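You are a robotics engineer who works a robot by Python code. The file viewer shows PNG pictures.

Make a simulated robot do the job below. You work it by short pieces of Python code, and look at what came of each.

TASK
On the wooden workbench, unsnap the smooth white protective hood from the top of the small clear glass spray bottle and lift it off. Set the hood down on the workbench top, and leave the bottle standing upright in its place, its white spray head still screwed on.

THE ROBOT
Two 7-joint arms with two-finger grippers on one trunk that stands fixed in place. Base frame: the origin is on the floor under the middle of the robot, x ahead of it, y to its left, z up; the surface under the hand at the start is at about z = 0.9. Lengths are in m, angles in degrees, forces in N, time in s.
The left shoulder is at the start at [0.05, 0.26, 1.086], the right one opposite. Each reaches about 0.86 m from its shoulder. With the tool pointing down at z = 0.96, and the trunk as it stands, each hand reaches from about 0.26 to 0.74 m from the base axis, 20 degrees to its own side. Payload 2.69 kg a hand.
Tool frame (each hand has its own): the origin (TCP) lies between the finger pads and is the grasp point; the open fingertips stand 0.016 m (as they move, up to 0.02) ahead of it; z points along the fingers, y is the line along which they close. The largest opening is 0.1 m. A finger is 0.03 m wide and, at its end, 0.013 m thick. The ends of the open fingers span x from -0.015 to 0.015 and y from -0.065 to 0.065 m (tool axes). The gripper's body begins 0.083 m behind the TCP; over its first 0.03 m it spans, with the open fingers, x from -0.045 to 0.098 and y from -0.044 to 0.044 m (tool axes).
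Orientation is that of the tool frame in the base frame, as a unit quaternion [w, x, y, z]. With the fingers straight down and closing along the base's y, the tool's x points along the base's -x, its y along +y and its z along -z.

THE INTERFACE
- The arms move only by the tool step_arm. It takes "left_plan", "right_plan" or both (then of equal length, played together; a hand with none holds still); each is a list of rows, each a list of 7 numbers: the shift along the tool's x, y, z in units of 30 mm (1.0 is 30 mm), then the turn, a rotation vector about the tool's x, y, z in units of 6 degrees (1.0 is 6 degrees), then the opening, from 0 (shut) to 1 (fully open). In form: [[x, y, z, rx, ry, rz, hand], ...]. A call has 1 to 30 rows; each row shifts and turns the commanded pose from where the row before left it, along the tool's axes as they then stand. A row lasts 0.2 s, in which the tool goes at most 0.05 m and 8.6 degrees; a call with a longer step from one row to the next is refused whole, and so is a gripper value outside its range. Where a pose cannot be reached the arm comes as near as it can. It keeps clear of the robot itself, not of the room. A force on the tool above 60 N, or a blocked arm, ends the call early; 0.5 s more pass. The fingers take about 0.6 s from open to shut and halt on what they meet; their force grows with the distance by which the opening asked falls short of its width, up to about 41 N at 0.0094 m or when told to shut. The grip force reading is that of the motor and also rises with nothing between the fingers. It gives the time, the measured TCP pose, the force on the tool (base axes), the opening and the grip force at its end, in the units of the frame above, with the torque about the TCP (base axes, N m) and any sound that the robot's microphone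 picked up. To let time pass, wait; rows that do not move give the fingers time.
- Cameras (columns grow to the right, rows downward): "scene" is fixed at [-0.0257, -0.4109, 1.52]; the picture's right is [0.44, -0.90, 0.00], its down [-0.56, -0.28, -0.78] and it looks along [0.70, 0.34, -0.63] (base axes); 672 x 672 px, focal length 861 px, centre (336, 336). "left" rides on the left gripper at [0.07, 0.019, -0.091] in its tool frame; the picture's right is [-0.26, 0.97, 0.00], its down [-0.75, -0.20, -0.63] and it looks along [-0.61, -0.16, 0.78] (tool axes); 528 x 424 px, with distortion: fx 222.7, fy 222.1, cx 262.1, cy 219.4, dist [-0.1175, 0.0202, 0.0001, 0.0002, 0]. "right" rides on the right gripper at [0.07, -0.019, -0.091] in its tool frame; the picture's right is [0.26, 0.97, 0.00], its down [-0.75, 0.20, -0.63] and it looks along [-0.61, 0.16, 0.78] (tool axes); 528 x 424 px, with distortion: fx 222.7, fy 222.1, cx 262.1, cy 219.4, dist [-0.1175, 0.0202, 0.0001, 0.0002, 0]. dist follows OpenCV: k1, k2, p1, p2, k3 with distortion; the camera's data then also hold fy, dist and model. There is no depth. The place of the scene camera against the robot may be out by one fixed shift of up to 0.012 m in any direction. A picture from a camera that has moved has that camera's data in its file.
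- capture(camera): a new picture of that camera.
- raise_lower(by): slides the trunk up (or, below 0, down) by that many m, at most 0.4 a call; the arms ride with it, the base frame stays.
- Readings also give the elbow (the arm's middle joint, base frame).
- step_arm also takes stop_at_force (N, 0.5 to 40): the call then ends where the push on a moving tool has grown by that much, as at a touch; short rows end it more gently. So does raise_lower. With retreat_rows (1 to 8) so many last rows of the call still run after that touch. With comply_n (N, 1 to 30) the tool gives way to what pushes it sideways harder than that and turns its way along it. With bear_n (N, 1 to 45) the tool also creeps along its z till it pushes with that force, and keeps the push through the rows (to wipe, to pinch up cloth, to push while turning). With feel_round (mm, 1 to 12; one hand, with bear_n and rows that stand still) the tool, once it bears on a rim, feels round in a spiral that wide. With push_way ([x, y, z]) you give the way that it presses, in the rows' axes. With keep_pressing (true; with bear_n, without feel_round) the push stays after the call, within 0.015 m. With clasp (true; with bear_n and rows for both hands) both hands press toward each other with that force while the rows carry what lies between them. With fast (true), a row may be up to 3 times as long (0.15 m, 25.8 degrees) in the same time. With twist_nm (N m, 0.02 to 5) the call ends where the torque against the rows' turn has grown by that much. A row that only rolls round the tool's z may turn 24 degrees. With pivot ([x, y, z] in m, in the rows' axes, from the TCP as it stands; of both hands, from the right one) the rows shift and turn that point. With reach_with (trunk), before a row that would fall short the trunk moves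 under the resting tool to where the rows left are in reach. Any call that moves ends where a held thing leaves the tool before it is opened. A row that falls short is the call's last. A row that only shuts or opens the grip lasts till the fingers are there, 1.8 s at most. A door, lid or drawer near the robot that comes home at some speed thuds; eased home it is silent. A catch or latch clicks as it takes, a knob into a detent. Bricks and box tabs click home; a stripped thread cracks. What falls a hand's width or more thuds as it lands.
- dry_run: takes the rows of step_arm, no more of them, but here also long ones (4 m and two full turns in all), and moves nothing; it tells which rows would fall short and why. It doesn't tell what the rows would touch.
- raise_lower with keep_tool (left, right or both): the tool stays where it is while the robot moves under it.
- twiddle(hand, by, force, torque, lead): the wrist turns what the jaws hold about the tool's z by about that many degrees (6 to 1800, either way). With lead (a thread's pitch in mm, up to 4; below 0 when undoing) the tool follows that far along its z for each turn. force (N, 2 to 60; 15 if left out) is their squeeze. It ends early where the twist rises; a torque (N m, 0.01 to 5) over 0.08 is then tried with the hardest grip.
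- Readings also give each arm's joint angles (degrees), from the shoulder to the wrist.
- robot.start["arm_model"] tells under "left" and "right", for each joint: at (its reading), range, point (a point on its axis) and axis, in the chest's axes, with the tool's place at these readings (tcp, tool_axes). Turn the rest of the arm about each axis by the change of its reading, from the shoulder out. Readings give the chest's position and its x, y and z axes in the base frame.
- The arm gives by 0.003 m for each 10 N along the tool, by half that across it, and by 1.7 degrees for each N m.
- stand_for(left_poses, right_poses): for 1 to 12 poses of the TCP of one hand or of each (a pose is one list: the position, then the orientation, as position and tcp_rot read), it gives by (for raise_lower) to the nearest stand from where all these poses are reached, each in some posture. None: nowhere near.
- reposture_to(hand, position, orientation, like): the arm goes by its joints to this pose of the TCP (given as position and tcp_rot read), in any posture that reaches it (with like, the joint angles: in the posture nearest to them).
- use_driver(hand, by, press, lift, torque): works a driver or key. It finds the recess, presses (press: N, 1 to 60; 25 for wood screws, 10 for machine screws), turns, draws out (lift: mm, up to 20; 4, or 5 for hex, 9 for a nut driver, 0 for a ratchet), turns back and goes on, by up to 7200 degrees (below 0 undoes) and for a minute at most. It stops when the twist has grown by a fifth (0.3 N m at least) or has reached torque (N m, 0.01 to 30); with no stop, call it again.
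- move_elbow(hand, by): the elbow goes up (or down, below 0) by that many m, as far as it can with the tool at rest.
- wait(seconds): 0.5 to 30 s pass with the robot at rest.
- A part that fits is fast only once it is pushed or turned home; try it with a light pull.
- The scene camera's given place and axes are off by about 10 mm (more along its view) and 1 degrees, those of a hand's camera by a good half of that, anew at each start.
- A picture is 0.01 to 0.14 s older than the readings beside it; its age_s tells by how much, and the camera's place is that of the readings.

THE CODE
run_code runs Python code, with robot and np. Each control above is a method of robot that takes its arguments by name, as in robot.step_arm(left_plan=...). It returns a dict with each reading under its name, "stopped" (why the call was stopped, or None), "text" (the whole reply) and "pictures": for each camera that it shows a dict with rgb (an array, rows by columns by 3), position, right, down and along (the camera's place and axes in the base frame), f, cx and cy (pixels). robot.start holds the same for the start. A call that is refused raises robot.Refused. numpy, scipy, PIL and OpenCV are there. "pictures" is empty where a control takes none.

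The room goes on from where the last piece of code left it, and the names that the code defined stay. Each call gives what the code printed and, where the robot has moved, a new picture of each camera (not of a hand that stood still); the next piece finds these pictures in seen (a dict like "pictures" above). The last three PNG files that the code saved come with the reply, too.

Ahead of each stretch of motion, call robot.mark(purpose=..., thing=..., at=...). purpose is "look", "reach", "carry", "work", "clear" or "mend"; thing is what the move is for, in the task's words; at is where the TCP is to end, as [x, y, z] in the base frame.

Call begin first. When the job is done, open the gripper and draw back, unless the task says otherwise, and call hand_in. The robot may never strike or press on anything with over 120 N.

Request:
begin()

```text
The code runs in /workdir/runs/start0.
clock: 0.0
left_position: [0.3765, 0.0177, 1.1902]
left_tcp_rot: [-0.001, -0.001, 1.0, -0.001]
left_ft_force: [0.4, 0.7, 0.4]
left_ft_torque: [-0.02, -0.02, -0.01]
left_grip_width: 0.1
left_grasp_force: 0.1
left_joint angles: [120.5, 10.9, -72.4, 83.7, -60.1, 113.8, -95.9]
left_elbow: [0.329, 0.3025, 1.2611]
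right_position: [0.437, -0.3928, 1.1285]
right_tcp_rot: [0.0, 0.0, 1.0, 0.0]
right_ft_force: [-0.9, 1.0, -0.2]
right_ft_torque: [-0.04, -0.03, 0.01]
right_grip_width: 0.0997
right_grasp_force: 0.2
right_joint angles: [127.4, 61.3, -96.6, 92.5, -69.9, 115.2, -145.3]
right_elbow: [0.1911, -0.5381, 1.1923]
trunk travel left (down, up): [-0.144, 0.178]
chest position: [-0.0004, 0.001, 1.0868]
chest axes: [[1.0, 0.0002, 0.0], [-0.0002, 1.0, 0.0], [0.0, 0.0, 1.0]]
at 0 s; pictures: scene, right, left
```

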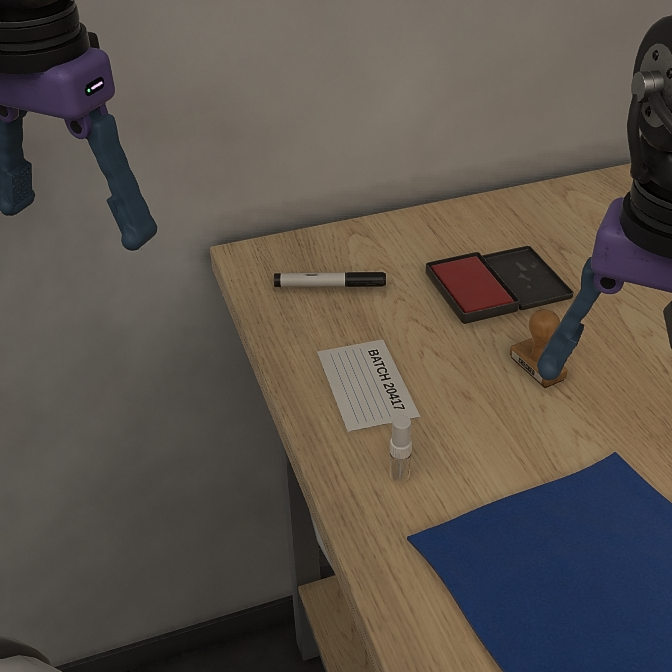

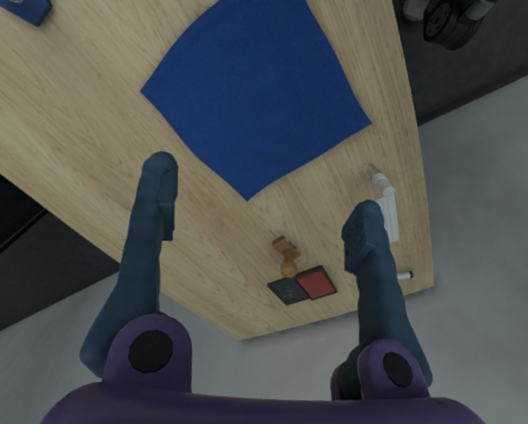

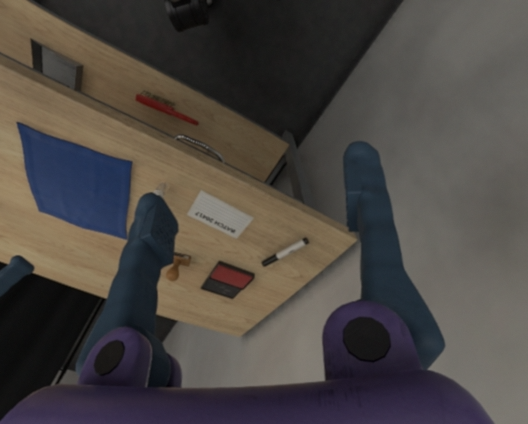

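```python
import numpy as np, cv2
from PIL import Image
S=robot.start
print(S.keys())
for k,p in S['pictures'].items():
    print(k,{a:(b if a!='rgb' else b.shape) for a,b in p.items()})
print(S['arm_model'])
def crop(p,box,s,name):
    im=Image.fromarray(p['rgb']).crop(box); im=im.resize((im.width*s,im.height*s),Image.BICUBIC); im.save(name)
P=S['pictures']
crop(P['scene'],(360,400,440,500),10,'a.png')
crop(P['right'],(345,145,425,225),10,'b.png')
crop(P['left'],(120,160,200,240),10,'c.png')
```

```text
dict_keys(['stopped', 'text', 'clock', 'left_position', 'left_tcp_rot', 'left_ft_force', 'left_ft_torque', 'left_grip_width', 'left_grasp_force', 'left_joint angles', 'left_elbow', 'right_position', 'right_tcp_rot', 'right_ft_force', 'right_ft_torque', 'right_grip_width', 'right_grasp_force', 'right_joint angles', 'right_elbow', 'trunk travel left (down, up)', 'chest position', 'chest axes', 'pictures', 'arm_model'])
scene {'position': array([-0.0257, -0.4109,  1.52  ]), 'right': array([ 0.4422, -0.8969,  0.    ]), 'down': array([-0.5637, -0.278 , -0.7778]), 'along': array([ 0.6976,  0.344 , -0.6286]), 'f': 860.6, 'cx': 336.0, 'cy': 336.0, 'age_s': 0.024, 'rgb': (672, 672, 3)}
right {'position': array([ 0.3668, -0.4117,  1.2194]), 'right': array([-0.2577,  0.9662, -0.0011]), 'down': array([0.7493, 0.2006, 0.6312]), 'along': array([ 0.6101,  0.1618, -0.7756]), 'f': 222.7, 'cx': 262.1, 'cy': 219.4, 'fy': 222.1, 'dist': array([-1.175e-01,  2.020e-02,  1.000e-04,  2.000e-04,  0.000e+00]), 'model': 'radial', 'age_s': 0.021, 'rgb': (424, 528, 3)}
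left {'position': array([0.3063, 0.0381, 1.2828]), 'right': array([ 2.553e-01,  9.669e-01, -2.000e-04]), 'down': array([ 0.7518, -0.1984,  0.6289]), 'along': array([ 0.608 , -0.1607, -0.7775]), 'f': 222.7, 'cx': 262.1, 'cy': 219.4, 'fy': 222.1, 'dist': array([-1.175e-01,  2.020e-02,  1.000e-04,  2.000e-04,  0.000e+00]), 'model': 'radial', 'age_s': 0.028, 'rgb': (424, 528, 3)}
{'left': {'at': [120.49, 10.85, -72.41, 83.66, -60.07, 113.8, -95.86], 'range': [[-66.0, 170.0], [-23.0, 147.0], [-147.0, 147.0], [2.0, 144.0], [-164.0, 164.0], [-115.0, 115.0], [-172.0, 172.0]], 'point': [[0.05, 0.1914, 0.0], [0.05, 0.26, 0.0], [0.1338, 0.2786, 0.0493], [0.3293, 0.3034, 0.1715], [0.3558, 0.2161, 0.222], [0.3765, 0.0181, 0.31], [0.3765, 0.0181, 0.255]], 'axis': [[0.0, -1.0, 0.0], [-0.5074, 0.0, 0.8617], [-0.8463, -0.1883, -0.4984], [0.5328, -0.2967, -0.7925], [-0.0948, 0.9097, -0.4044], [0.9946, 0.1038, 0.0003], [-0.0004, 0.0009, 1.0]], 'slides': [False, False, False, False, False, False, False], 'tcp': [0.3765, 0.0179, 0.105], 'tool_axes': [[-1.0, -0.0018, -0.0004], [-0.0018, 1.0, -0.0009], [0.0004, -0.0009, -1.0]]}, 'right': {'at': [127.4, 61.32, -96.58, 92.49, -69.94, 115.16, -145.31], 'range': [[-66.0, 170.0], [-23.0, 147.0], [-147.0, 147.0], [2.0, 144.0], [-164.0, 164.0], [-115.0, 115.0], [-172.0, 172.0]], 'point': [[0.05, -0.1914, 0.0], [0.05, -0.26, 0.0], [0.0878, -0.3469, 0.0289], [0.1911, -0.54, 0.105], [0.2756, -0.5044, 0.1547], [0.4376, -0.3925, 0.2473], [0.4376, -0.3925, 0.1923]], 'axis': [[0.0, -1.0, 0.0], [0.6074, 0.0, -0.7944], [0.3813, -0.8773, 0.2915], [-0.5236, 0.055, 0.8502], [0.7446, 0.5144, 0.4253], [-0.5685, 0.8227, 0.0001], [0.0, 0.0002, -1.0]], 'slides': [False, False, False, False, False, False, False], 'tcp': [0.4376, -0.3924, 0.0423], 'tool_axes': [[-1.0,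 0.0009, 0.0], [0.0009, 1.0, 0.0002], [0.0, 0.0002, -1.0]]}}
at 0 s; pictures: a.png, b.png, c.png
```

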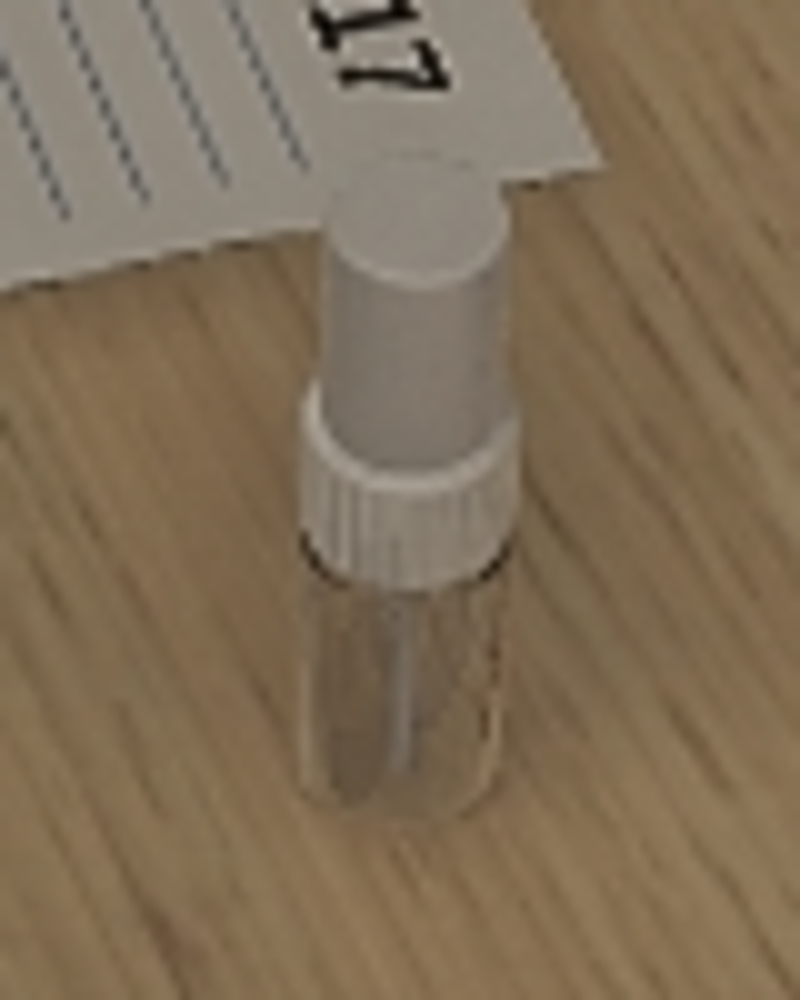

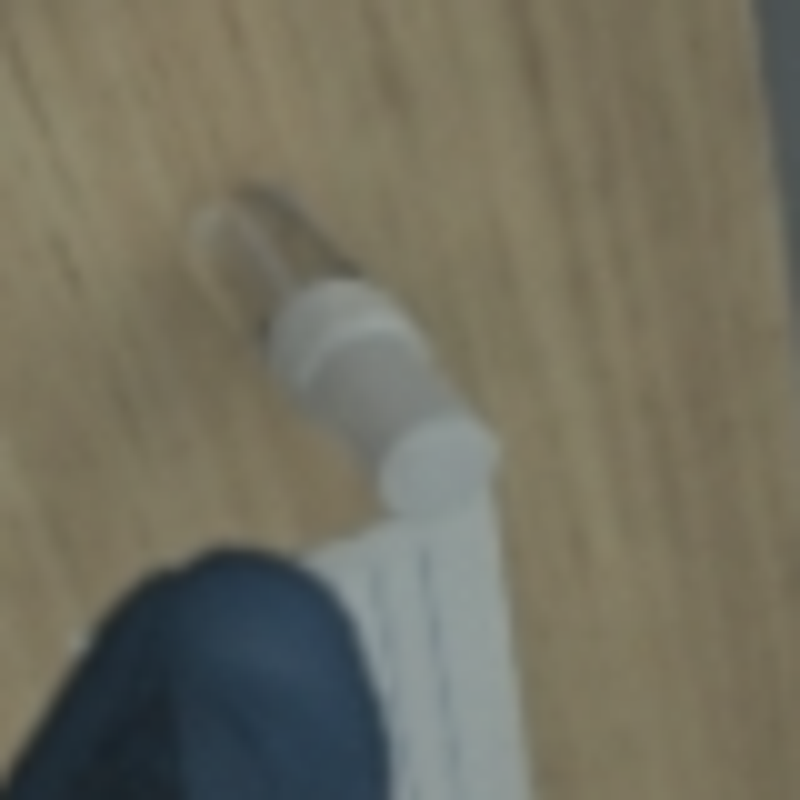

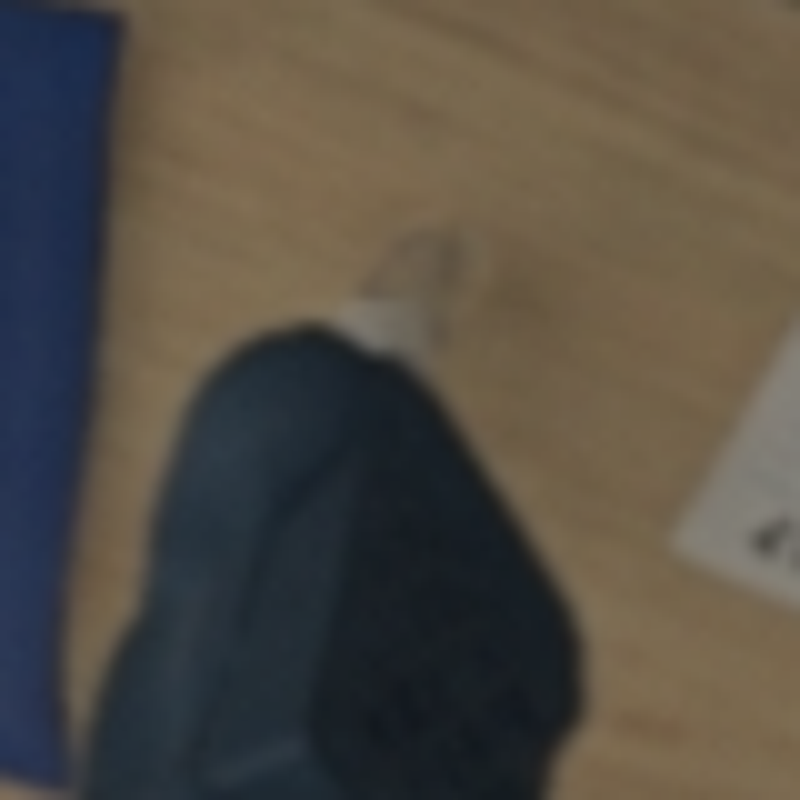

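```python
from scipy.spatial.transform import Rotation as Rot
def ray(p,u,v):
    if 'dist' in p:
        K=np.array([[p['f'],0,p['cx']],[0,p['fy'],p['cy']],[0,0,1]])
        x,y=cv2.undistortPointsIter(np.array([[[u,v]]],float),K,np.array(p['dist']),None,None,(3,100,1e-9))[0,0]
    else: x,y=(u-p['cx'])/p['f'],(v-p['cy'])/p['f']
    d=p['along']+x*p['right']+y*p['down']; return np.array(p['position']),d/np.linalg.norm(d)
def proj(p,X):
    d=np.atleast_2d(X)-p['position']; c=np.stack([d@p['right'],d@p['down'],d@p['along']],1)
    if 'dist' in p:
        K=np.array([[p['f'],0,p['cx']],[0,p['fy'],p['cy']],[0,0,1]])
        return cv2.projectPoints(c,np.zeros(3),np.zeros(3),K,np.array(p['dist']))[0][:,0]
    return c[:,:2]/c[:,2:]*p['f']+[p['cx'],p['cy']]
def tri(rs):
    A=np.zeros((3,3));b=np.zeros(3)
    for o,d in rs:
        M=np.eye(3)-np.outer(d,d);A+=M;b+=M@o
    X=np.linalg.solve(A,b); return X.round(4),[round(float(np.linalg.norm(np.cross(X-o,d))),4) for o,d in rs]
def onz(p,u,v,z):
    o,d=ray(p,u,v);return (o+d*(z-o[2])/d[2]).round(4)
s,r,l=P['scene'],P['right'],P['left']
print('top',tri([ray(s,401.7,422),ray(r,389,192)]))
print('base',tri([ray(s,400,475.5),ray(r,370.5,168.5),ray(l,163,187)]))
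pts={'cloth1':((407,538),(371.5,123),(132,161)),'cloth2':((615,453),(247,201),(127,239)),'corner':((211,247),(434,286),(357,238)),'pen':((274,280),(412,274),(307,240)),'knob':((544,321),(289,269),(172,274))}
for k,(a,b,c) in pts.items(): print(k,tri([ray(s,*a),ray(r,*b),ray(l,*c)]),tri([ray(r,*b),ray(l,*c)]))
for z in (0.9,): 
    print(onz(s,400,475.5,z),onz(r,370.5,168.5,z),onz(l,163,187,z))
    for uv in [(211,247),(380,672),(318,351),(384,340),(420,416),(347,431),(407,538),(615,453),(540,370),(465,322),(386,280)]: print(uv,onz(s,*uv,z))
```

```text
top (array([ 0.4574, -0.2349,  1.0104]), [0.0035, 0.0035])
base (array([ 0.4737, -0.2158,  0.9122]), [0.0155, 0.0075, 0.0095])
cloth1 (array([ 0.4104, -0.2488,  0.9098]), [0.0166, 0.0055, 0.0123]) (array([ 0.4051, -0.2421,  0.9021]), [0.0015, 0.0015])
cloth2 (array([ 0.5865, -0.388 ,  0.9089]), [0.0195, 0.009, 0.0113]) (array([ 0.5803, -0.3815,  0.9035]), [0.0019, 0.0019])
corner (array([0.725 , 0.1573, 0.9073]), [0.0196, 0.0079, 0.0123]) (array([0.7213, 0.1669, 0.901 ]), [0.0011, 0.0011])
pen (array([0.6868, 0.0398, 0.9162]), [0.0178, 0.0095, 0.0091]) (array([0.6818, 0.0468, 0.9113]), [0.0012, 0.0012])
knob (array([ 0.6748, -0.2864,  0.9679]), [0.0204, 0.0096, 0.0116]) (array([ 0.6672, -0.2807,  0.9624]), [0.0017, 0.0017])
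[ 0.4994 -0.2201  0.9   ] [ 0.4711 -0.2043  0.9   ] [ 0.4726 -0.2135  0.9   ]
(211, 247) [0.7566 0.158  0.9   ]
(380, 672) [ 0.3069 -0.2848  0.9   ]
(318, 351) [ 0.6294 -0.0653  0.9   ]
(384, 340) [ 0.68   -0.1239  0.9   ]
(420, 416) [ 0.5832 -0.2069  0.9   ]
(347, 431) [ 0.5306 -0.149   0.9   ]
(407, 538) [ 0.4343 -0.2544  0.9   ]
(615, 453) [ 0.6196 -0.3979  0.9   ]
(540, 370) [ 0.7079 -0.2977  0.9   ]
(465, 322) [ 0.7524 -0.1954  0.9   ]
(386, 280) [ 0.7895 -0.0784  0.9   ]
at 0 s; pictures: none, as the robot has not moved
```

```python
def crop(p,box,s,name,g=1.0):
    a=p['rgb'] if isinstance(p,dict) else p
    a=(255*(a/255.)**g).astype(np.uint8)
    im=Image.fromarray(a).crop(box); im=im.resize((im.width*s,im.height*s),Image.BICUBIC); im.save(name)
crop(s,(0,0,200,270),4,'a.png',0.55)
crop(s,(492,170,672,400),4,'b.png',0.55)
from scipy.optimize import least_squares
def adj(p,v):
    q=dict(p);R=Rot.from_rotvec(v[3:6]).as_matrix()
    q['position']=p['position']+v[:3]
    for k in('right','down','along'):q[k]=R@p[k]
    return q
Xs=[tri([ray(r,*b),ray(l,*c)])[0] for a,b,c in pts.values()]+[tri([ray(r,370.5,168.5),ray(l,163,187)])[0]]
uv=[a for a,b,c in pts.values()]+[(400,475.5)]
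print(Xs[-1])
f=lambda v:np.r_[(proj(adj(s,v),np.array(Xs))-uv).ravel()/2,v[:3]/0.012,v[3:]/0.017]
o=least_squares(f,np.zeros(6));print(o.x,o.fun.round(1));vs=o.x
s2=adj(s,vs)
print('top',tri([ray(s2,401.7,422),ray(r,389,192)]), 'base',onz(s2,400,475.5,0.902))
```

```text
[ 0.4692 -0.2088  0.9071]
[-0.00254166  0.00087267 -0.00491373  0.02122664  0.02329149  0.00517968] [-0.2  0.6  0.1 -0.2 -0.8  0.1  0.3 -0.3  0.1  1.5  0.3 -1.7 -0.2  0.1
 -0.4  1.2  1.4  0.3]
top (array([ 0.4703, -0.2078,  0.9723]), [0.0006, 0.0006]) base [ 0.4693 -0.2082  0.902 ]
at 0 s; pictures: a.png, b.png
```

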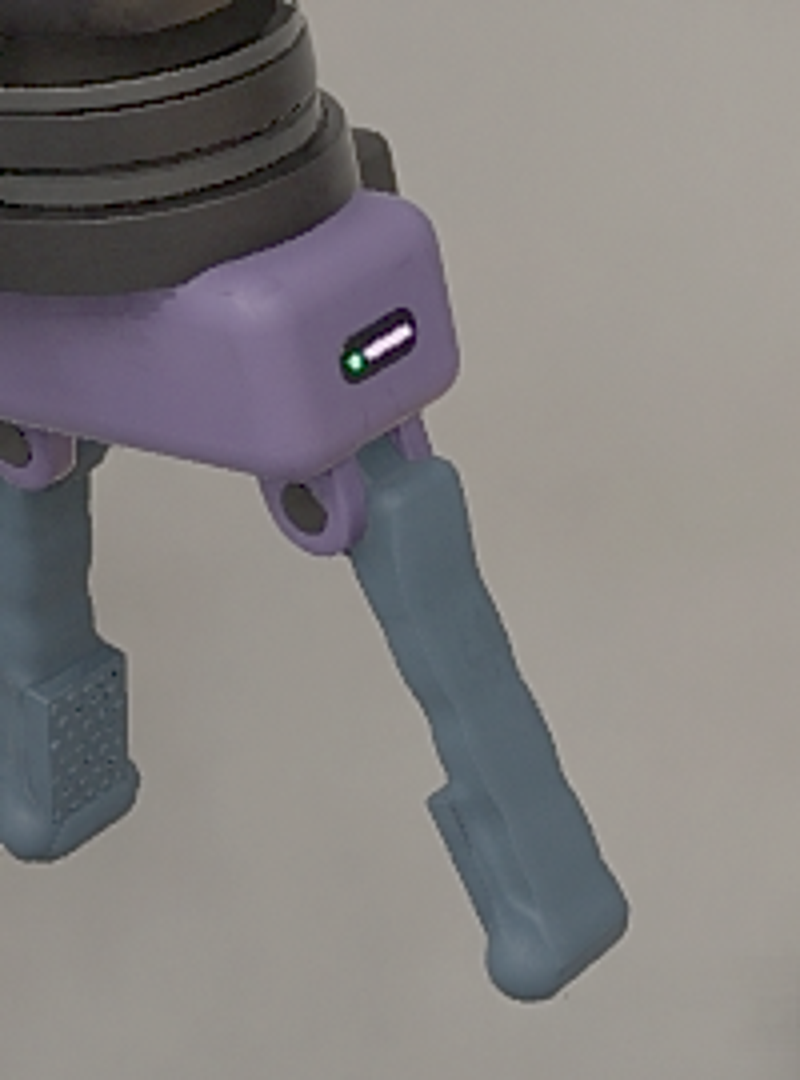

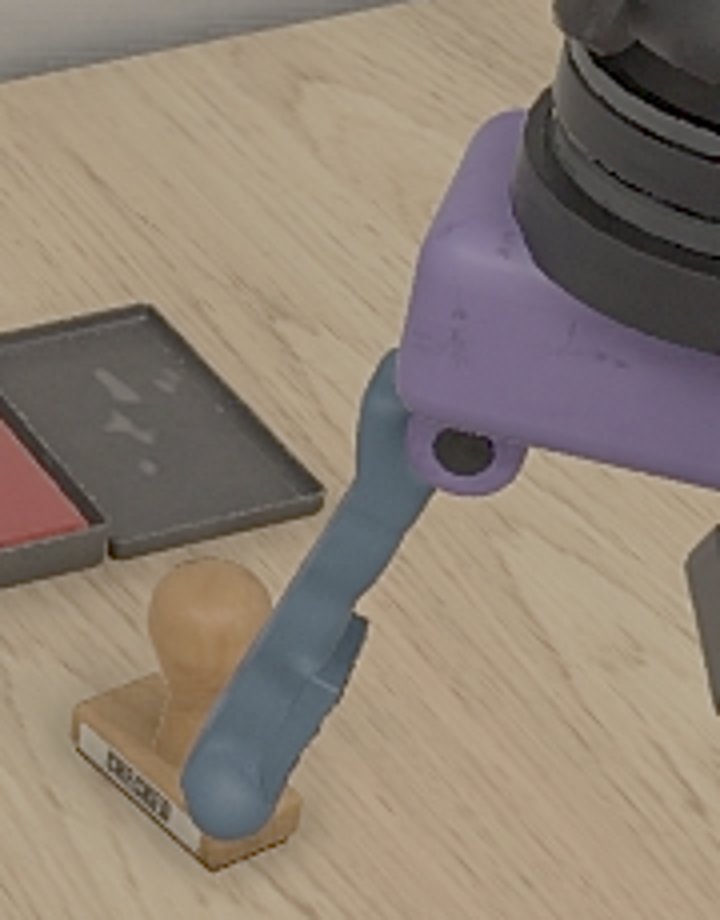

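```python
from scipy.spatial.transform import Slerp
def q2R(q): return Rot.from_quat([q[1],q[2],q[3],q[0]])
def R2q(R): x,y,z,w=R.as_quat(); return [w,x,y,z]
def ori(az,a):
    az,a=np.radians([az,a]); z=np.array([np.cos(a)*np.cos(az),np.cos(a)*np.sin(az),-np.sin(a)]); x=np.array([np.sin(a)*np.cos(az),np.sin(a)*np.sin(az),np.cos(a)])
    return Rot.from_matrix(np.stack([x,np.cross(z,x),z],1))
def pose(st,h): return np.array(st[h+'_position'],float),q2R(st[h+'_tcp_rot'])
def rows_from(p,R,seq):
    out=[]
    for p1,R1,g in seq:
        out.append([*(R.inv().apply(p1-p)/0.03),*(np.degrees((R.inv()*R1).as_rotvec())/6),g]); p,R=p1,R1
    return [[float(v) for v in r_] for r_ in out]
ss=lambda t:t*t*(3-2*t)
def bez(Ps,t):
    Ps=[np.array(p,float) for p in Ps]
    while len(Ps)>1: Ps=[a*(1-t)+b*t for a,b in zip(Ps,Ps[1:])]
    return Ps[0]
def path(Ps,R0,R1,g0,g1,n):
    sl=Slerp([0,1],Rot.concatenate([R0,R1]))
    return [(bez(Ps,ss(t)),sl(ss(t)),g0+(g1-g0)*ss(t)) for t in np.arange(1,n+1)/n]
B=np.array([0.470,-0.208,0.901])
RL=ori(-58,23); RR=ori(122,55)
gL=B+[0,0,0.026]; gR=B+[0,0,0.069]
preL=gL-0.055*RL.apply([0,0,1]); preR=gR-0.06*RR.apply([0,0,1])
st=S
pl,Rl=pose(st,'left'); pr,Rr=pose(st,'right')
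n=25
LP=rows_from(pl,Rl,path([pl,preL-0.07*RL.apply([0,0,1])+[0,0,0.04],preL],Rl,RL,1,0.55,n))
RP=rows_from(pr,Rr,path([pr,preR-0.08*RR.apply([0,0,1]),preR],Rr,RR,1,0.5,n))
print(preL,preR,np.linalg.norm(np.array(LP)[:,3:6],axis=1).max()*6)
d=robot.dry_run(left_plan=LP,right_plan=RP);print(d)
d=robot.dry_run(left_plan=LP+[[0,0,0.055/0.06,0,0,0,.5]]*2,right_plan=RP+[[0,0,1,0,0,0,.5]]*2);print(d['text'])
print(robot.stand_for(left_poses=[[*gL,*R2q(RL)]],right_poses=[[*gR,*R2q(RR)],[0.525,-0.265,0.922,*R2q(RR)],[*(gR+[0,0,.05]),*R2q(RR)]])['text'])
```

```text
[ 0.44317137 -0.16506522  0.94849021] [ 0.48823695 -0.23718522  1.01914912] 7.923158961780759
{'stopped': None, 'text': 'every row is in reach', 'every row is in reach': '', 'pictures': {}}
every row is in reach
by: 0.0
at 0 s; pictures: scene
```

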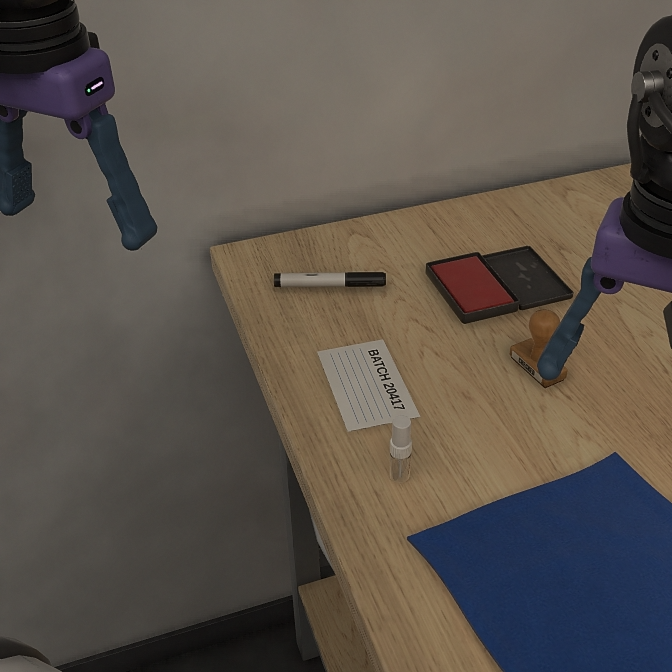

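```python
body=np.array([[x,y,z] for x in(-.045,.098) for y in(-.05,.05) for z in(-.083,-.113)])
sq=path([pl,preL-0.07*RL.apply([0,0,1])+[0,0,0.04],preL],Rl,RL,1,0.55,n)
mz=min((p+R.apply(body))[:,2].min() for p,R,g in sq);print(mz)
assert mz>0.925
robot.mark(purpose='reach',thing='small clear glass spray bottle (left hand) and its white hood (right hand)',at=[float(v) for v in preL])
st=robot.step_arm(left_plan=LP,right_plan=RP);print(st['text'])
```

```text
0.93949817732616
clock: 5.5
left_position: [0.4433, -0.1649, 0.9503]
left_tcp_rot: [0.265, 0.73, -0.405, 0.483]
left_ft_force: [0.5, -0.6, -0.6]
left_ft_torque: [-0.04, -0.02, -0.02]
left_grip_width: 0.0568
left_grasp_force: 0.0
left_joint angles: [75.4, 12.9, -86.5, 111.6, -155.5, 48.1, 58.6]
left_elbow: [0.3652, 0.3132, 1.006]
right_position: [0.4889, -0.2359, 1.0202]
right_tcp_rot: [-0.263, 0.464, 0.833, 0.147]
right_ft_force: [1.3, 0.5, -0.7]
right_ft_torque: [0.0, -0.01, 0.01]
right_grip_width: 0.0499
right_grasp_force: 0.1
right_joint angles: [113.5, 47.4, -108.8, 82.0, -39.2, 90.8, -89.1]
right_elbow: [0.2703, -0.4873, 1.1753]
left joints allow a turn about the tool's z of: [260.0, -130.0]
right joints allow a turn about the tool's z of: [280.0, -90.0]
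trunk travel left (down, up): [-0.144, 0.178]
chest position: [-0.0004, 0.0011, 1.0865]
chest axes: [[1.0, 0.0, 0.0], [0.0, 1.0, -0.0001], [0.0, 0.0001, 1.0]]
at 5 s; pictures: scene, right, left
```

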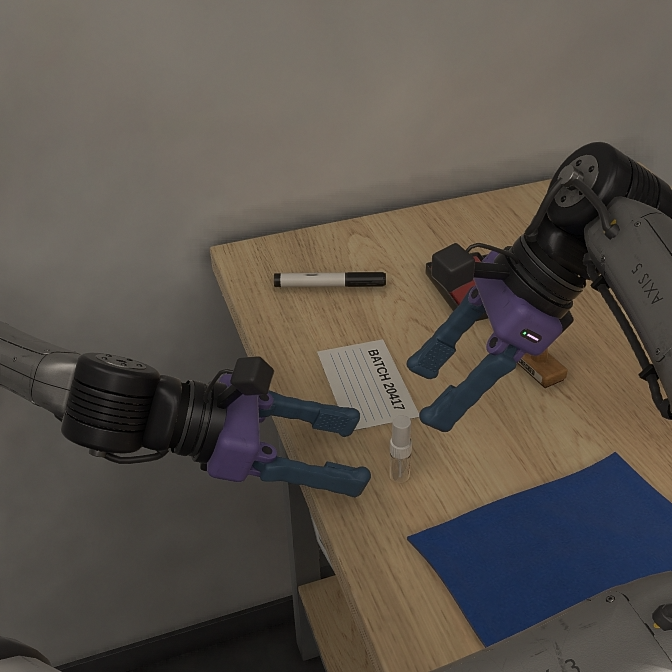

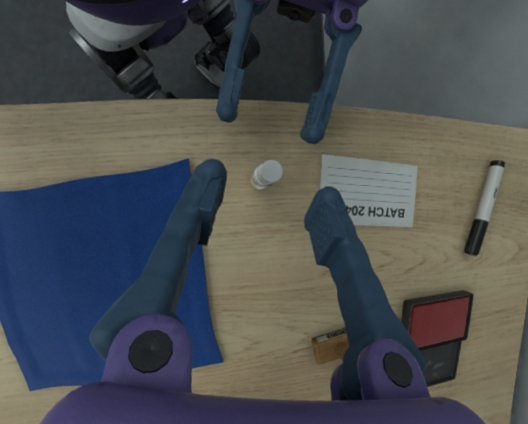

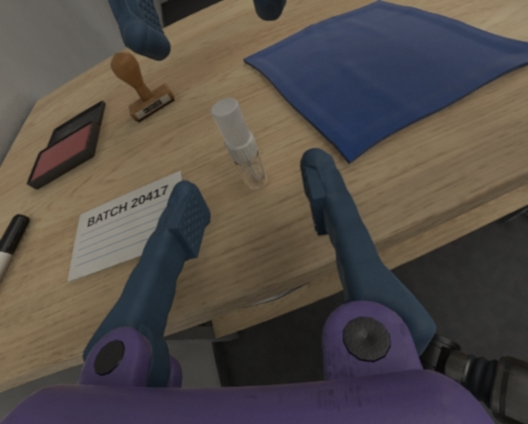

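```python
P1=dict(seen); st1=st
def avg(cam,n=6):
    ps=[robot.capture(camera=cam)['pictures'][cam] for i in range(n)]
    p=dict(ps[-1]); p['rgb']=np.mean([q['rgb'] for q in ps],0).astype(np.uint8); return p
P1={c:avg(c) for c in('scene','left','right')}
crop(P1['left'],(190,90,290,200),9,'a.png',0.7)
crop(P1['right'],(240,150,300,200),14,'b.png',0.9)
crop(P1['scene'],(300,330,480,510),5,'c.png',0.7)
for c in('left','right'): print(c,proj(P1[c],[B,B+[0,0,.0715]]))
```

```text
left [[270.60262126 190.4737409 ]
 [243.85608093 120.81111814]]
right [[251.87713881 175.83129419]
 [262.01393799 165.11899307]]
at 5 s; pictures: a.png, b.png, c.png
```

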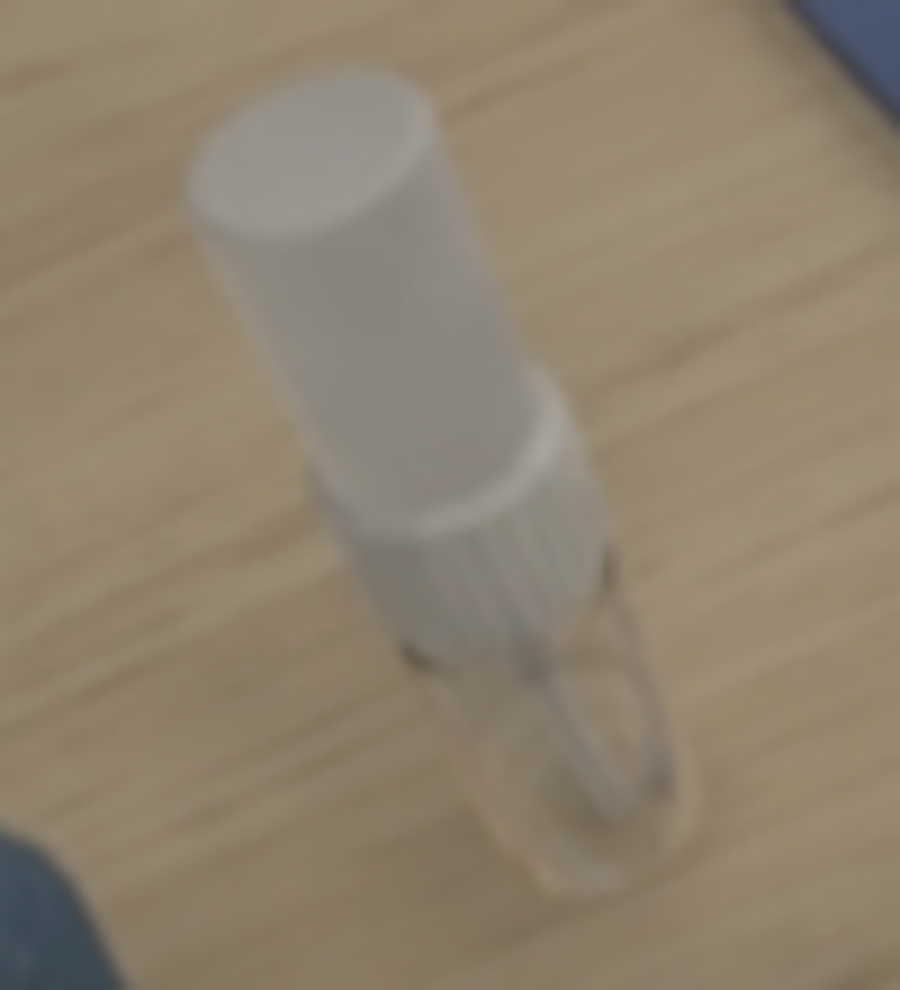

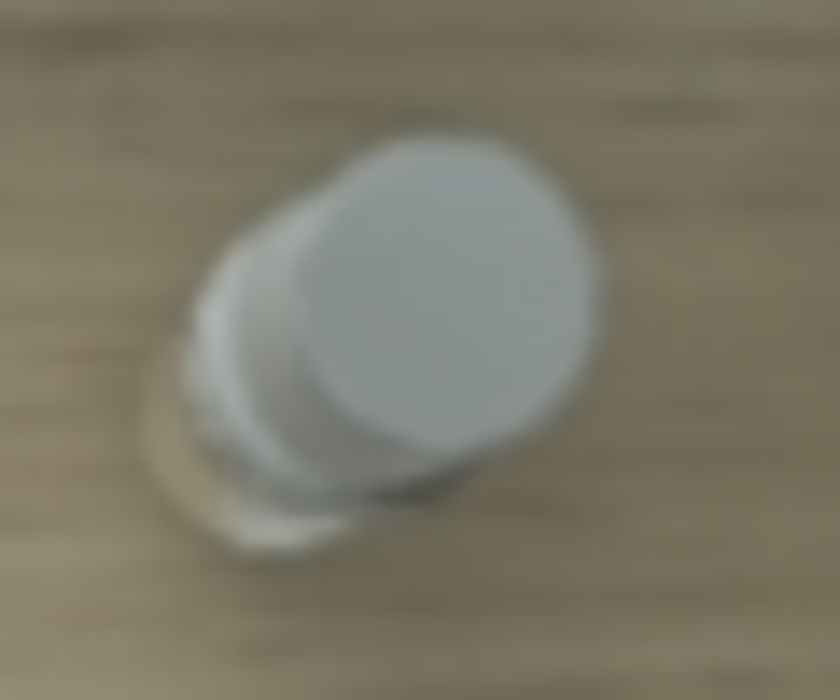

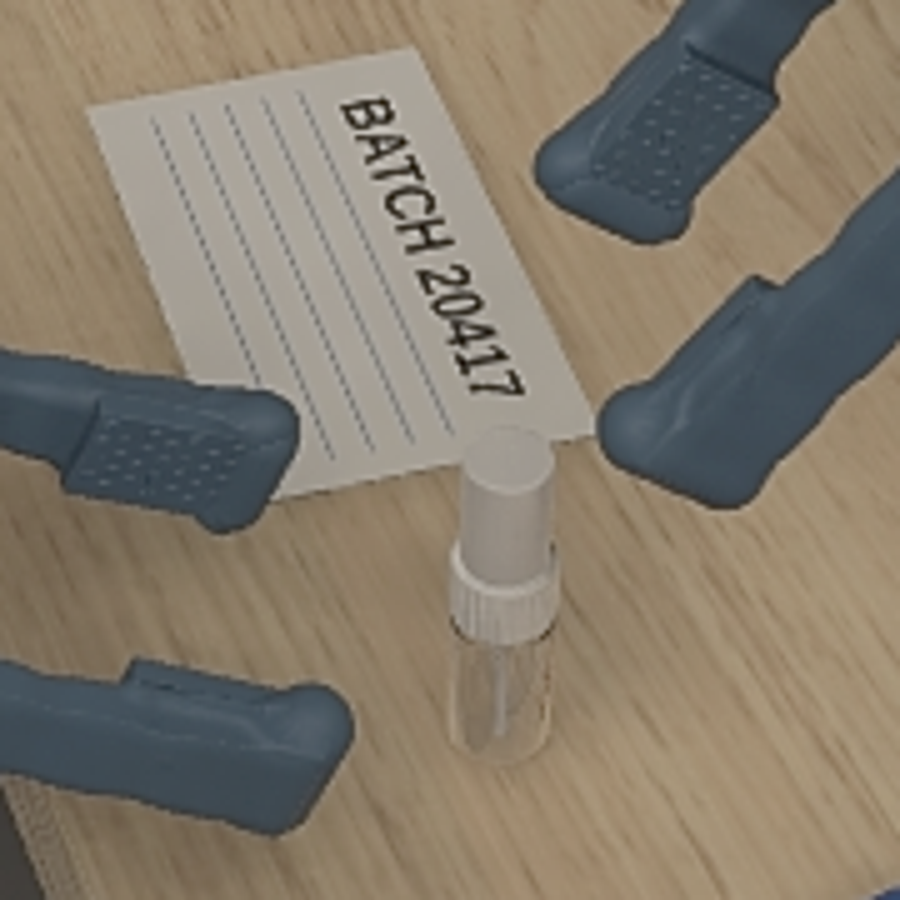

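```python
s1,l1,r1=P1['scene'],P1['left'],P1['right']
print(tri([ray(l1,224.6,107),ray(r1,272,171)]))
V={'s':s,'l':l,'r':r,'s1':s1,'l1':l1,'r1':r1}
obs={
'cA':{'s1':(317.4,351.4),'l1':(68,281),'r1':(417,166),'l':(252,217)},
'cB':{'s1':(383,339.6),'l1':(80,215),'r1':(414,227),'l':(237,238)},
'cC':{'s1':(420.3,416.5),'l1':(181,171),'l':(187,214)},
'cD':{'s':(347,431),'r1':(322,155),'l':(201,191)},
'k1':{'s1':(407,538),'l1':(350,162),'r1':(189,159),'l':(132,161),'r':(371.5,123)},
'k2':{'s1':(615,453),'l1':(244,60),'r1':(223,362),'l':(127,239),'r':(247,201)},
'k3':{'l1':(379,1),'r1':(29,390),'l':(39,210),'r':(140,91)},
'co':{'s1':(211,247),'l':(357,238),'r':(434,286)},
}
from PIL import ImageDraw
def sheet(items,name,h=10,sc=10,cols=6):
    W=2*h*sc; im=Image.new('RGB',(W*cols,W*((len(items)+cols-1)//cols)))
    for i,(lab,p,(u,v)) in enumerate(items):
        x0,y0=int(round(u))-h,int(round(v))-h
        c=Image.fromarray((255*(p['rgb']/255.)**.7).astype(np.uint8)).crop((x0,y0,x0+2*h,y0+2*h)).resize((W,W),Image.BICUBIC)
        d=ImageDraw.Draw(c);x,y=(u-x0)*sc,(v-y0)*sc;d.ellipse((x-2,y-2,x+2,y+2),fill='red');d.text((2,2),lab,fill='yellow');d.rectangle((0,0,W,W),outline='black')
        im.paste(c,(i%cols*W,i//cols*W))
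    im.save(name)
sheet([(f'{k} {c} {uv}',V[c],uv) for k,o_ in obs.items() for c,uv in o_.items()],'a.png')
crop(r1,(180,80,380,260),5,'b.png',0.6)
crop(l1,(100,0,380,260),4,'c.png',0.6)
```

```text
(array([ 0.4782, -0.2075,  0.9817]), [0.0006, 0.0006])
at 5 s; pictures: a.png, b.png, c.png
```

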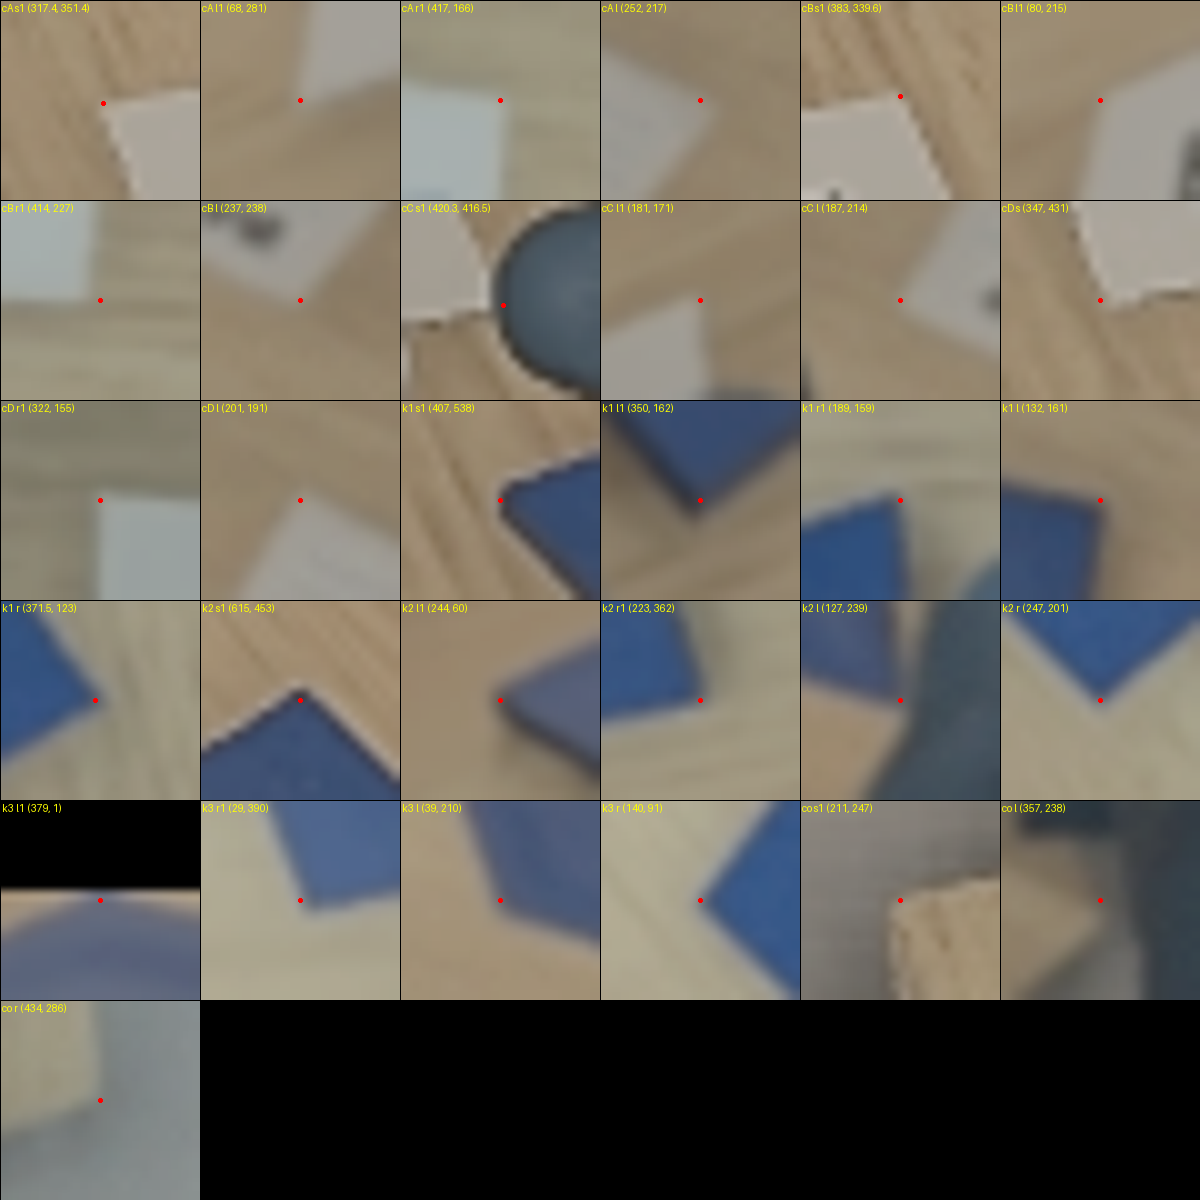

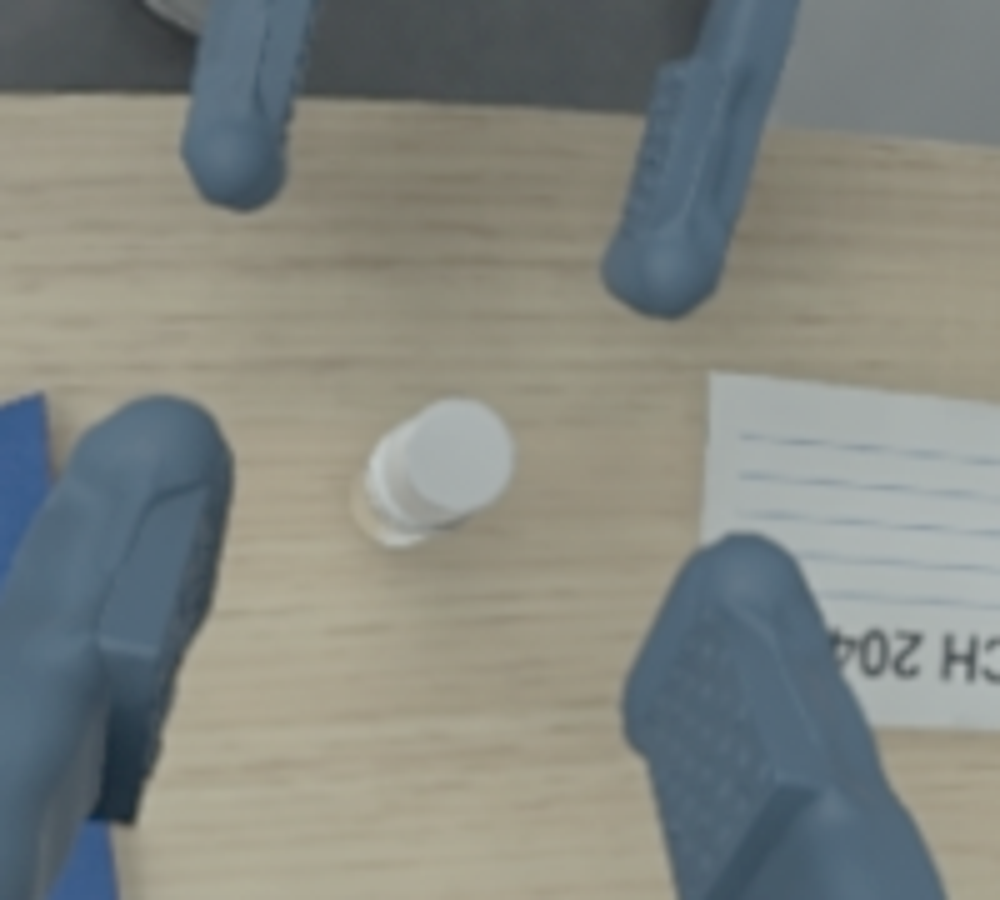

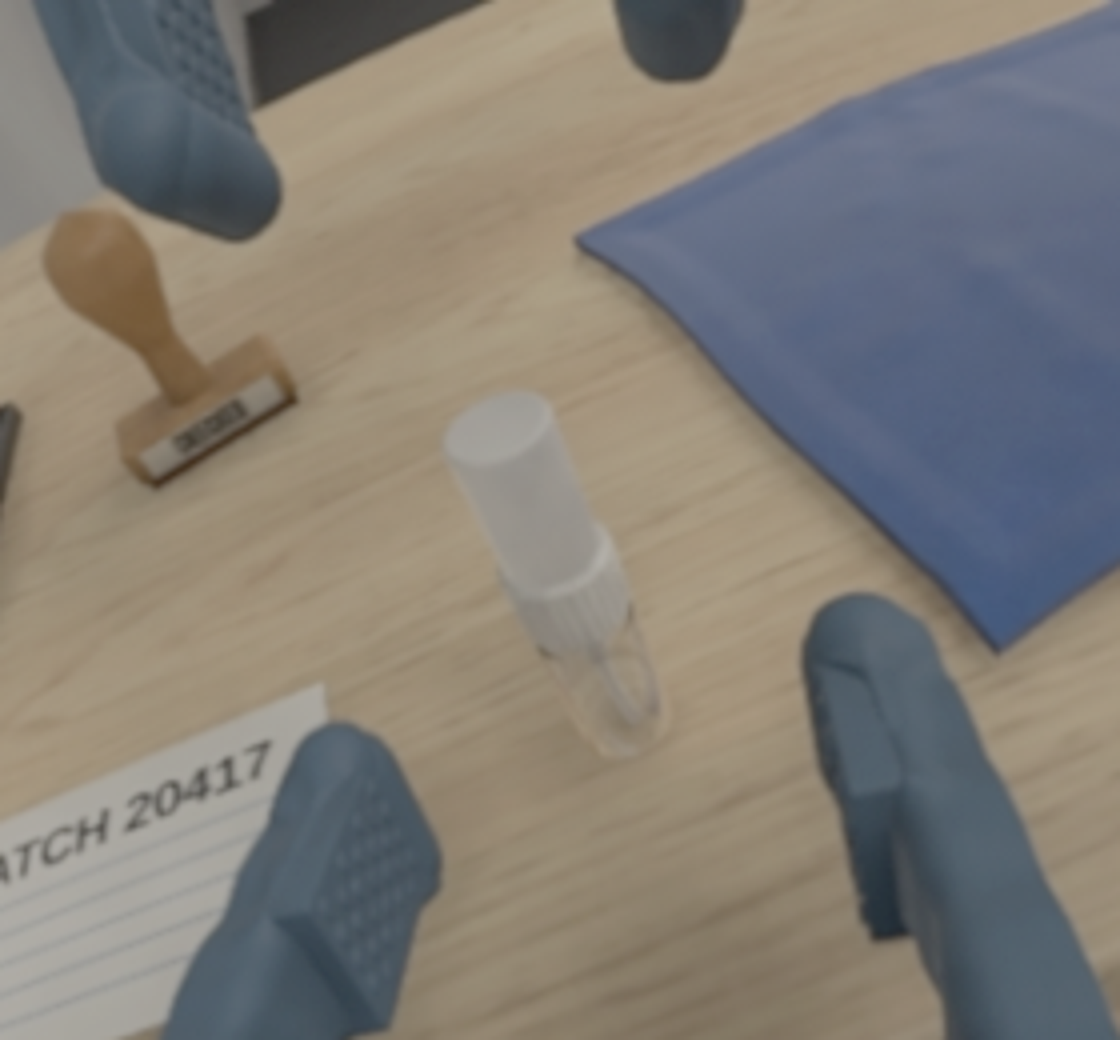

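```python
obs={
'cA':{'s1':(317.3,351.4),'l1':(68.2,282),'r1':(417.6,165.5),'l':(253.7,217.6)},
'cB':{'s1':(383,339.2),'l1':(80.2,214.7),'r1':(412.8,227.2),'l':(237.2,238.3)},
'cC':{'s':(420.5,416.6),'l1':(181,170.4),'l':(186.9,214.3)},
'cD':{'s':(348,431.5),'r1':(322,154.4),'l':(201.2,190.5)},
'k1':{'s1':(407.3,537.5),'l1':(349.7,162),'r1':(189,158.4),'l':(132.5,161.3),'r':(372.3,123.5)},
'k2':{'s1':(615,452.3),'l1':(243.5,59.5),'r1':(223.3,362),'l':(127.2,239.5),'r':(247,201.5)},
'k3':{'r1':(29.5,391),'l':(39.2,211),'r':(139.7,91)},
'co':{'s1':(210.5,247),'l':(357.5,239.5),'r':(434,286)},
'top':{'s1':(401.7,421.9),'l1':(224.6,107.1),'r1':(272,171),'r':(389,192)},
}
tips=[('left',1,-1,'s1',(352.6,415.2)),('left',-1,-1,'s1',(345.2,429.6)),('left',1,1,'s1',(363.4,474.6)),('left',-1,1,'s1',(354.4,489.4)),
('right',1,1,'s1',(414.4,363.6)),('right',-1,1,'s1',(430.8,371.4)),('right',1,-1,'s1',(427.4,416.6)),('right',-1,-1,'s1',(444.8,424)),
('left',1,1,'r1',(227,111)),('left',1,-1,'r1',(312.6,132)),('right',1,-1,'r1',(212,173.4)),('right',1,1,'r1',(328.4,200)),
('left',1,1,'l1',(316.5,163.8)),('left',1,-1,'l1',(185.5,194.5)),('right',1,1,'l1',(139.5,36.2)),('right',-1,1,'l1',(157,47)),('right',-1,-1,'l1',(268.8,7.5))]
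def adjc(p,v):
    M=np.stack([p['right'],p['down'],p['along']],1); return adj(p,np.r_[M@v[:3],M@v[3:]])
keys=list(obs)
X0=np.array([tri([ray(V[c],*uv) for c,uv in obs[k].items() if c[0]!='s'])[0] for k in keys])
def res(x):
    C={'s':x[:6],'l':x[6:12],'r':x[12:18]}; W={c:adjc(V[c],C[c[0]]) for c in V}; a,cc,zt=x[18:21]; X=x[21:].reshape(-1,3); e=[]
    for k,Xk in zip(keys,X):
        for c,uv in obs[k].items(): e+=list((proj(W[c],Xk)[0]-uv)/0.7)
    for h,sx,sy,c,uv in tips:
        p,R=pose(st1,h); e+=list((proj(W[c],p+R.apply([sx*a,sy*(st1[h+'_grip_width']/2+cc),zt]))[0]-uv)/1.2)
    e+=list(x[:3]/.012)+list(x[3:6]/.017)+list(x[6:9]/.005)+list(x[9:12]/.01)+list(x[12:15]/.005)+list(x[15:18]/.01)+[(a-.0085)/.001,(cc-.0065)/.002,(zt-.013)/.001]
    e+=list((X[[0,1,2,3,7],2]-X[:4,2].mean())/.0005)
    return np.array(e)
o=least_squares(res,np.r_[np.zeros(18),.0085,.0065,.013,X0.ravel()],x_scale=.01,loss='soft_l1')
x=o.x;print(x[:18].reshape(3,6).round(4),x[18:21].round(4));print(o.fun.round(1))
sd=np.sqrt(np.diag(np.linalg.inv(o.jac.T@o.jac)))
for k,Xk,sk in zip(keys,x[21:].reshape(-1,3),sd[21:].reshape(-1,3)):print(k,Xk.round(4),sk.round(4))
CAL={'scene':x[:6],'left':x[6:12],'right':x[12:18]}; LM=dict(zip(keys,x[21:].reshape(-1,3)))
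cal=lambda c,p:adjc(p,CAL[c])
def overlay(p,box,sc,circles,name,g=.7):
    im=Image.fromarray((255*(p['rgb']/255.)**g).astype(np.uint8)).crop(box);im=im.resize((im.width*sc,im.height*sc),Image.BICUBIC);d=ImageDraw.Draw(im)
    t=np.linspace(0,2*np.pi,40)
    for c,rad in circles:
        for u,v in (proj(p,np.array(c)+rad*np.stack([np.cos(t),np.sin(t),0*t],1))-box[:2])*sc: d.ellipse((u-1.5,v-1.5,u+1.5,v+1.5),fill='red')
    im.save(name)
T=LM['top'];zt=LM['cA'][2]
cs=[(T,.008),(T-[0,0,.025],.008),(T-[0,0,.039],.01),([T[0],T[1],zt],.0095)]
overlay(cal('left',l1),(190,90,290,200),9,cs,'a.png');overlay(cal('scene',s1),(360,400,440,500),10,cs,'b.png');overlay(cal('right',r1),(240,150,300,200),12,cs,'c.png')
```

```text
[[-0.0051  0.0025 -0.002  -0.0082 -0.0145  0.0141]
 [ 0.0069  0.0048  0.0035 -0.0026 -0.0099 -0.0071]
 [-0.002  -0.0009  0.0016 -0.0113 -0.0043  0.0024]] [0.0091 0.0078 0.0123]
[ 0.2  0.3  0.6 -0.   0.8 -0.2  0.4  0.4  0.2 -0.2  0.6  0.2  0.7 -0.4
 -0.4  0.3  0.1 -0.1  0.2  0.3 -0.   0.3  0.4  0.   0.7 -0.3 -0.5 -0.7
 -0.2 -0.2 -0.1  0.6 -1.  -0.  -0.6  0.5 -0.3  0.5 -0.2  0.4  0.  -0.8
  0.4 -0.6  0.1 -0.2 -1.   0.8 -0.2 -0.7 -0.1  0.2 -0.4  0.7 -0.5 -0.2
 -0.6  0.6 -0.2 -0.4 -0.1  0.3 -0.1  0.  -0.4 -0.2 -0.4  1.9  0.3  1.
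  0.2  0.1 -0.7  0.8  0.  -0.4  0.1  0.  -0.1 -0.2  0.1 -0.8 -0.1 -0.7
 -0.2  1.2  0.5  2.5  0.  -0.6  0.8 -0.3 -1.2 -0.1  0.8 -0.3 -0.3  0.9
  0.1 -1.2  0.5 -3.  -0.4  0.2 -0.2 -0.5 -0.9  0.8  1.4  1.   0.7 -0.3
 -1.  -0.7 -0.4 -0.2  0.3 -1.1 -0.4  0.2  0.6  0.7 -0.7  0.1 -0.1  0.1
 -0.1 -0.1]
cA [ 0.6029 -0.0566  0.9029] [0.0012 0.0009 0.001 ]
cB [ 0.6535 -0.1135  0.9028] [0.0013 0.0008 0.001 ]
cC [ 0.5573 -0.1976  0.9028] [0.001  0.0006 0.001 ]
cD [ 0.5073 -0.1407  0.9027] [0.0008 0.0008 0.001 ]
k1 [ 0.4123 -0.2437  0.9041] [0.0006 0.0007 0.0009]
k2 [ 0.589  -0.3845  0.905 ] [0.0013 0.0011 0.0013]
k3 [ 0.4494 -0.5571  0.9076] [0.0014 0.0018 0.002 ]
co [0.7303 0.166  0.9028] [0.0024 0.0019 0.001 ]
top [ 0.477  -0.2088  0.9726] [0.0005 0.0004 0.0007]
at 5 s; pictures: a.png, b.png, c.png
```

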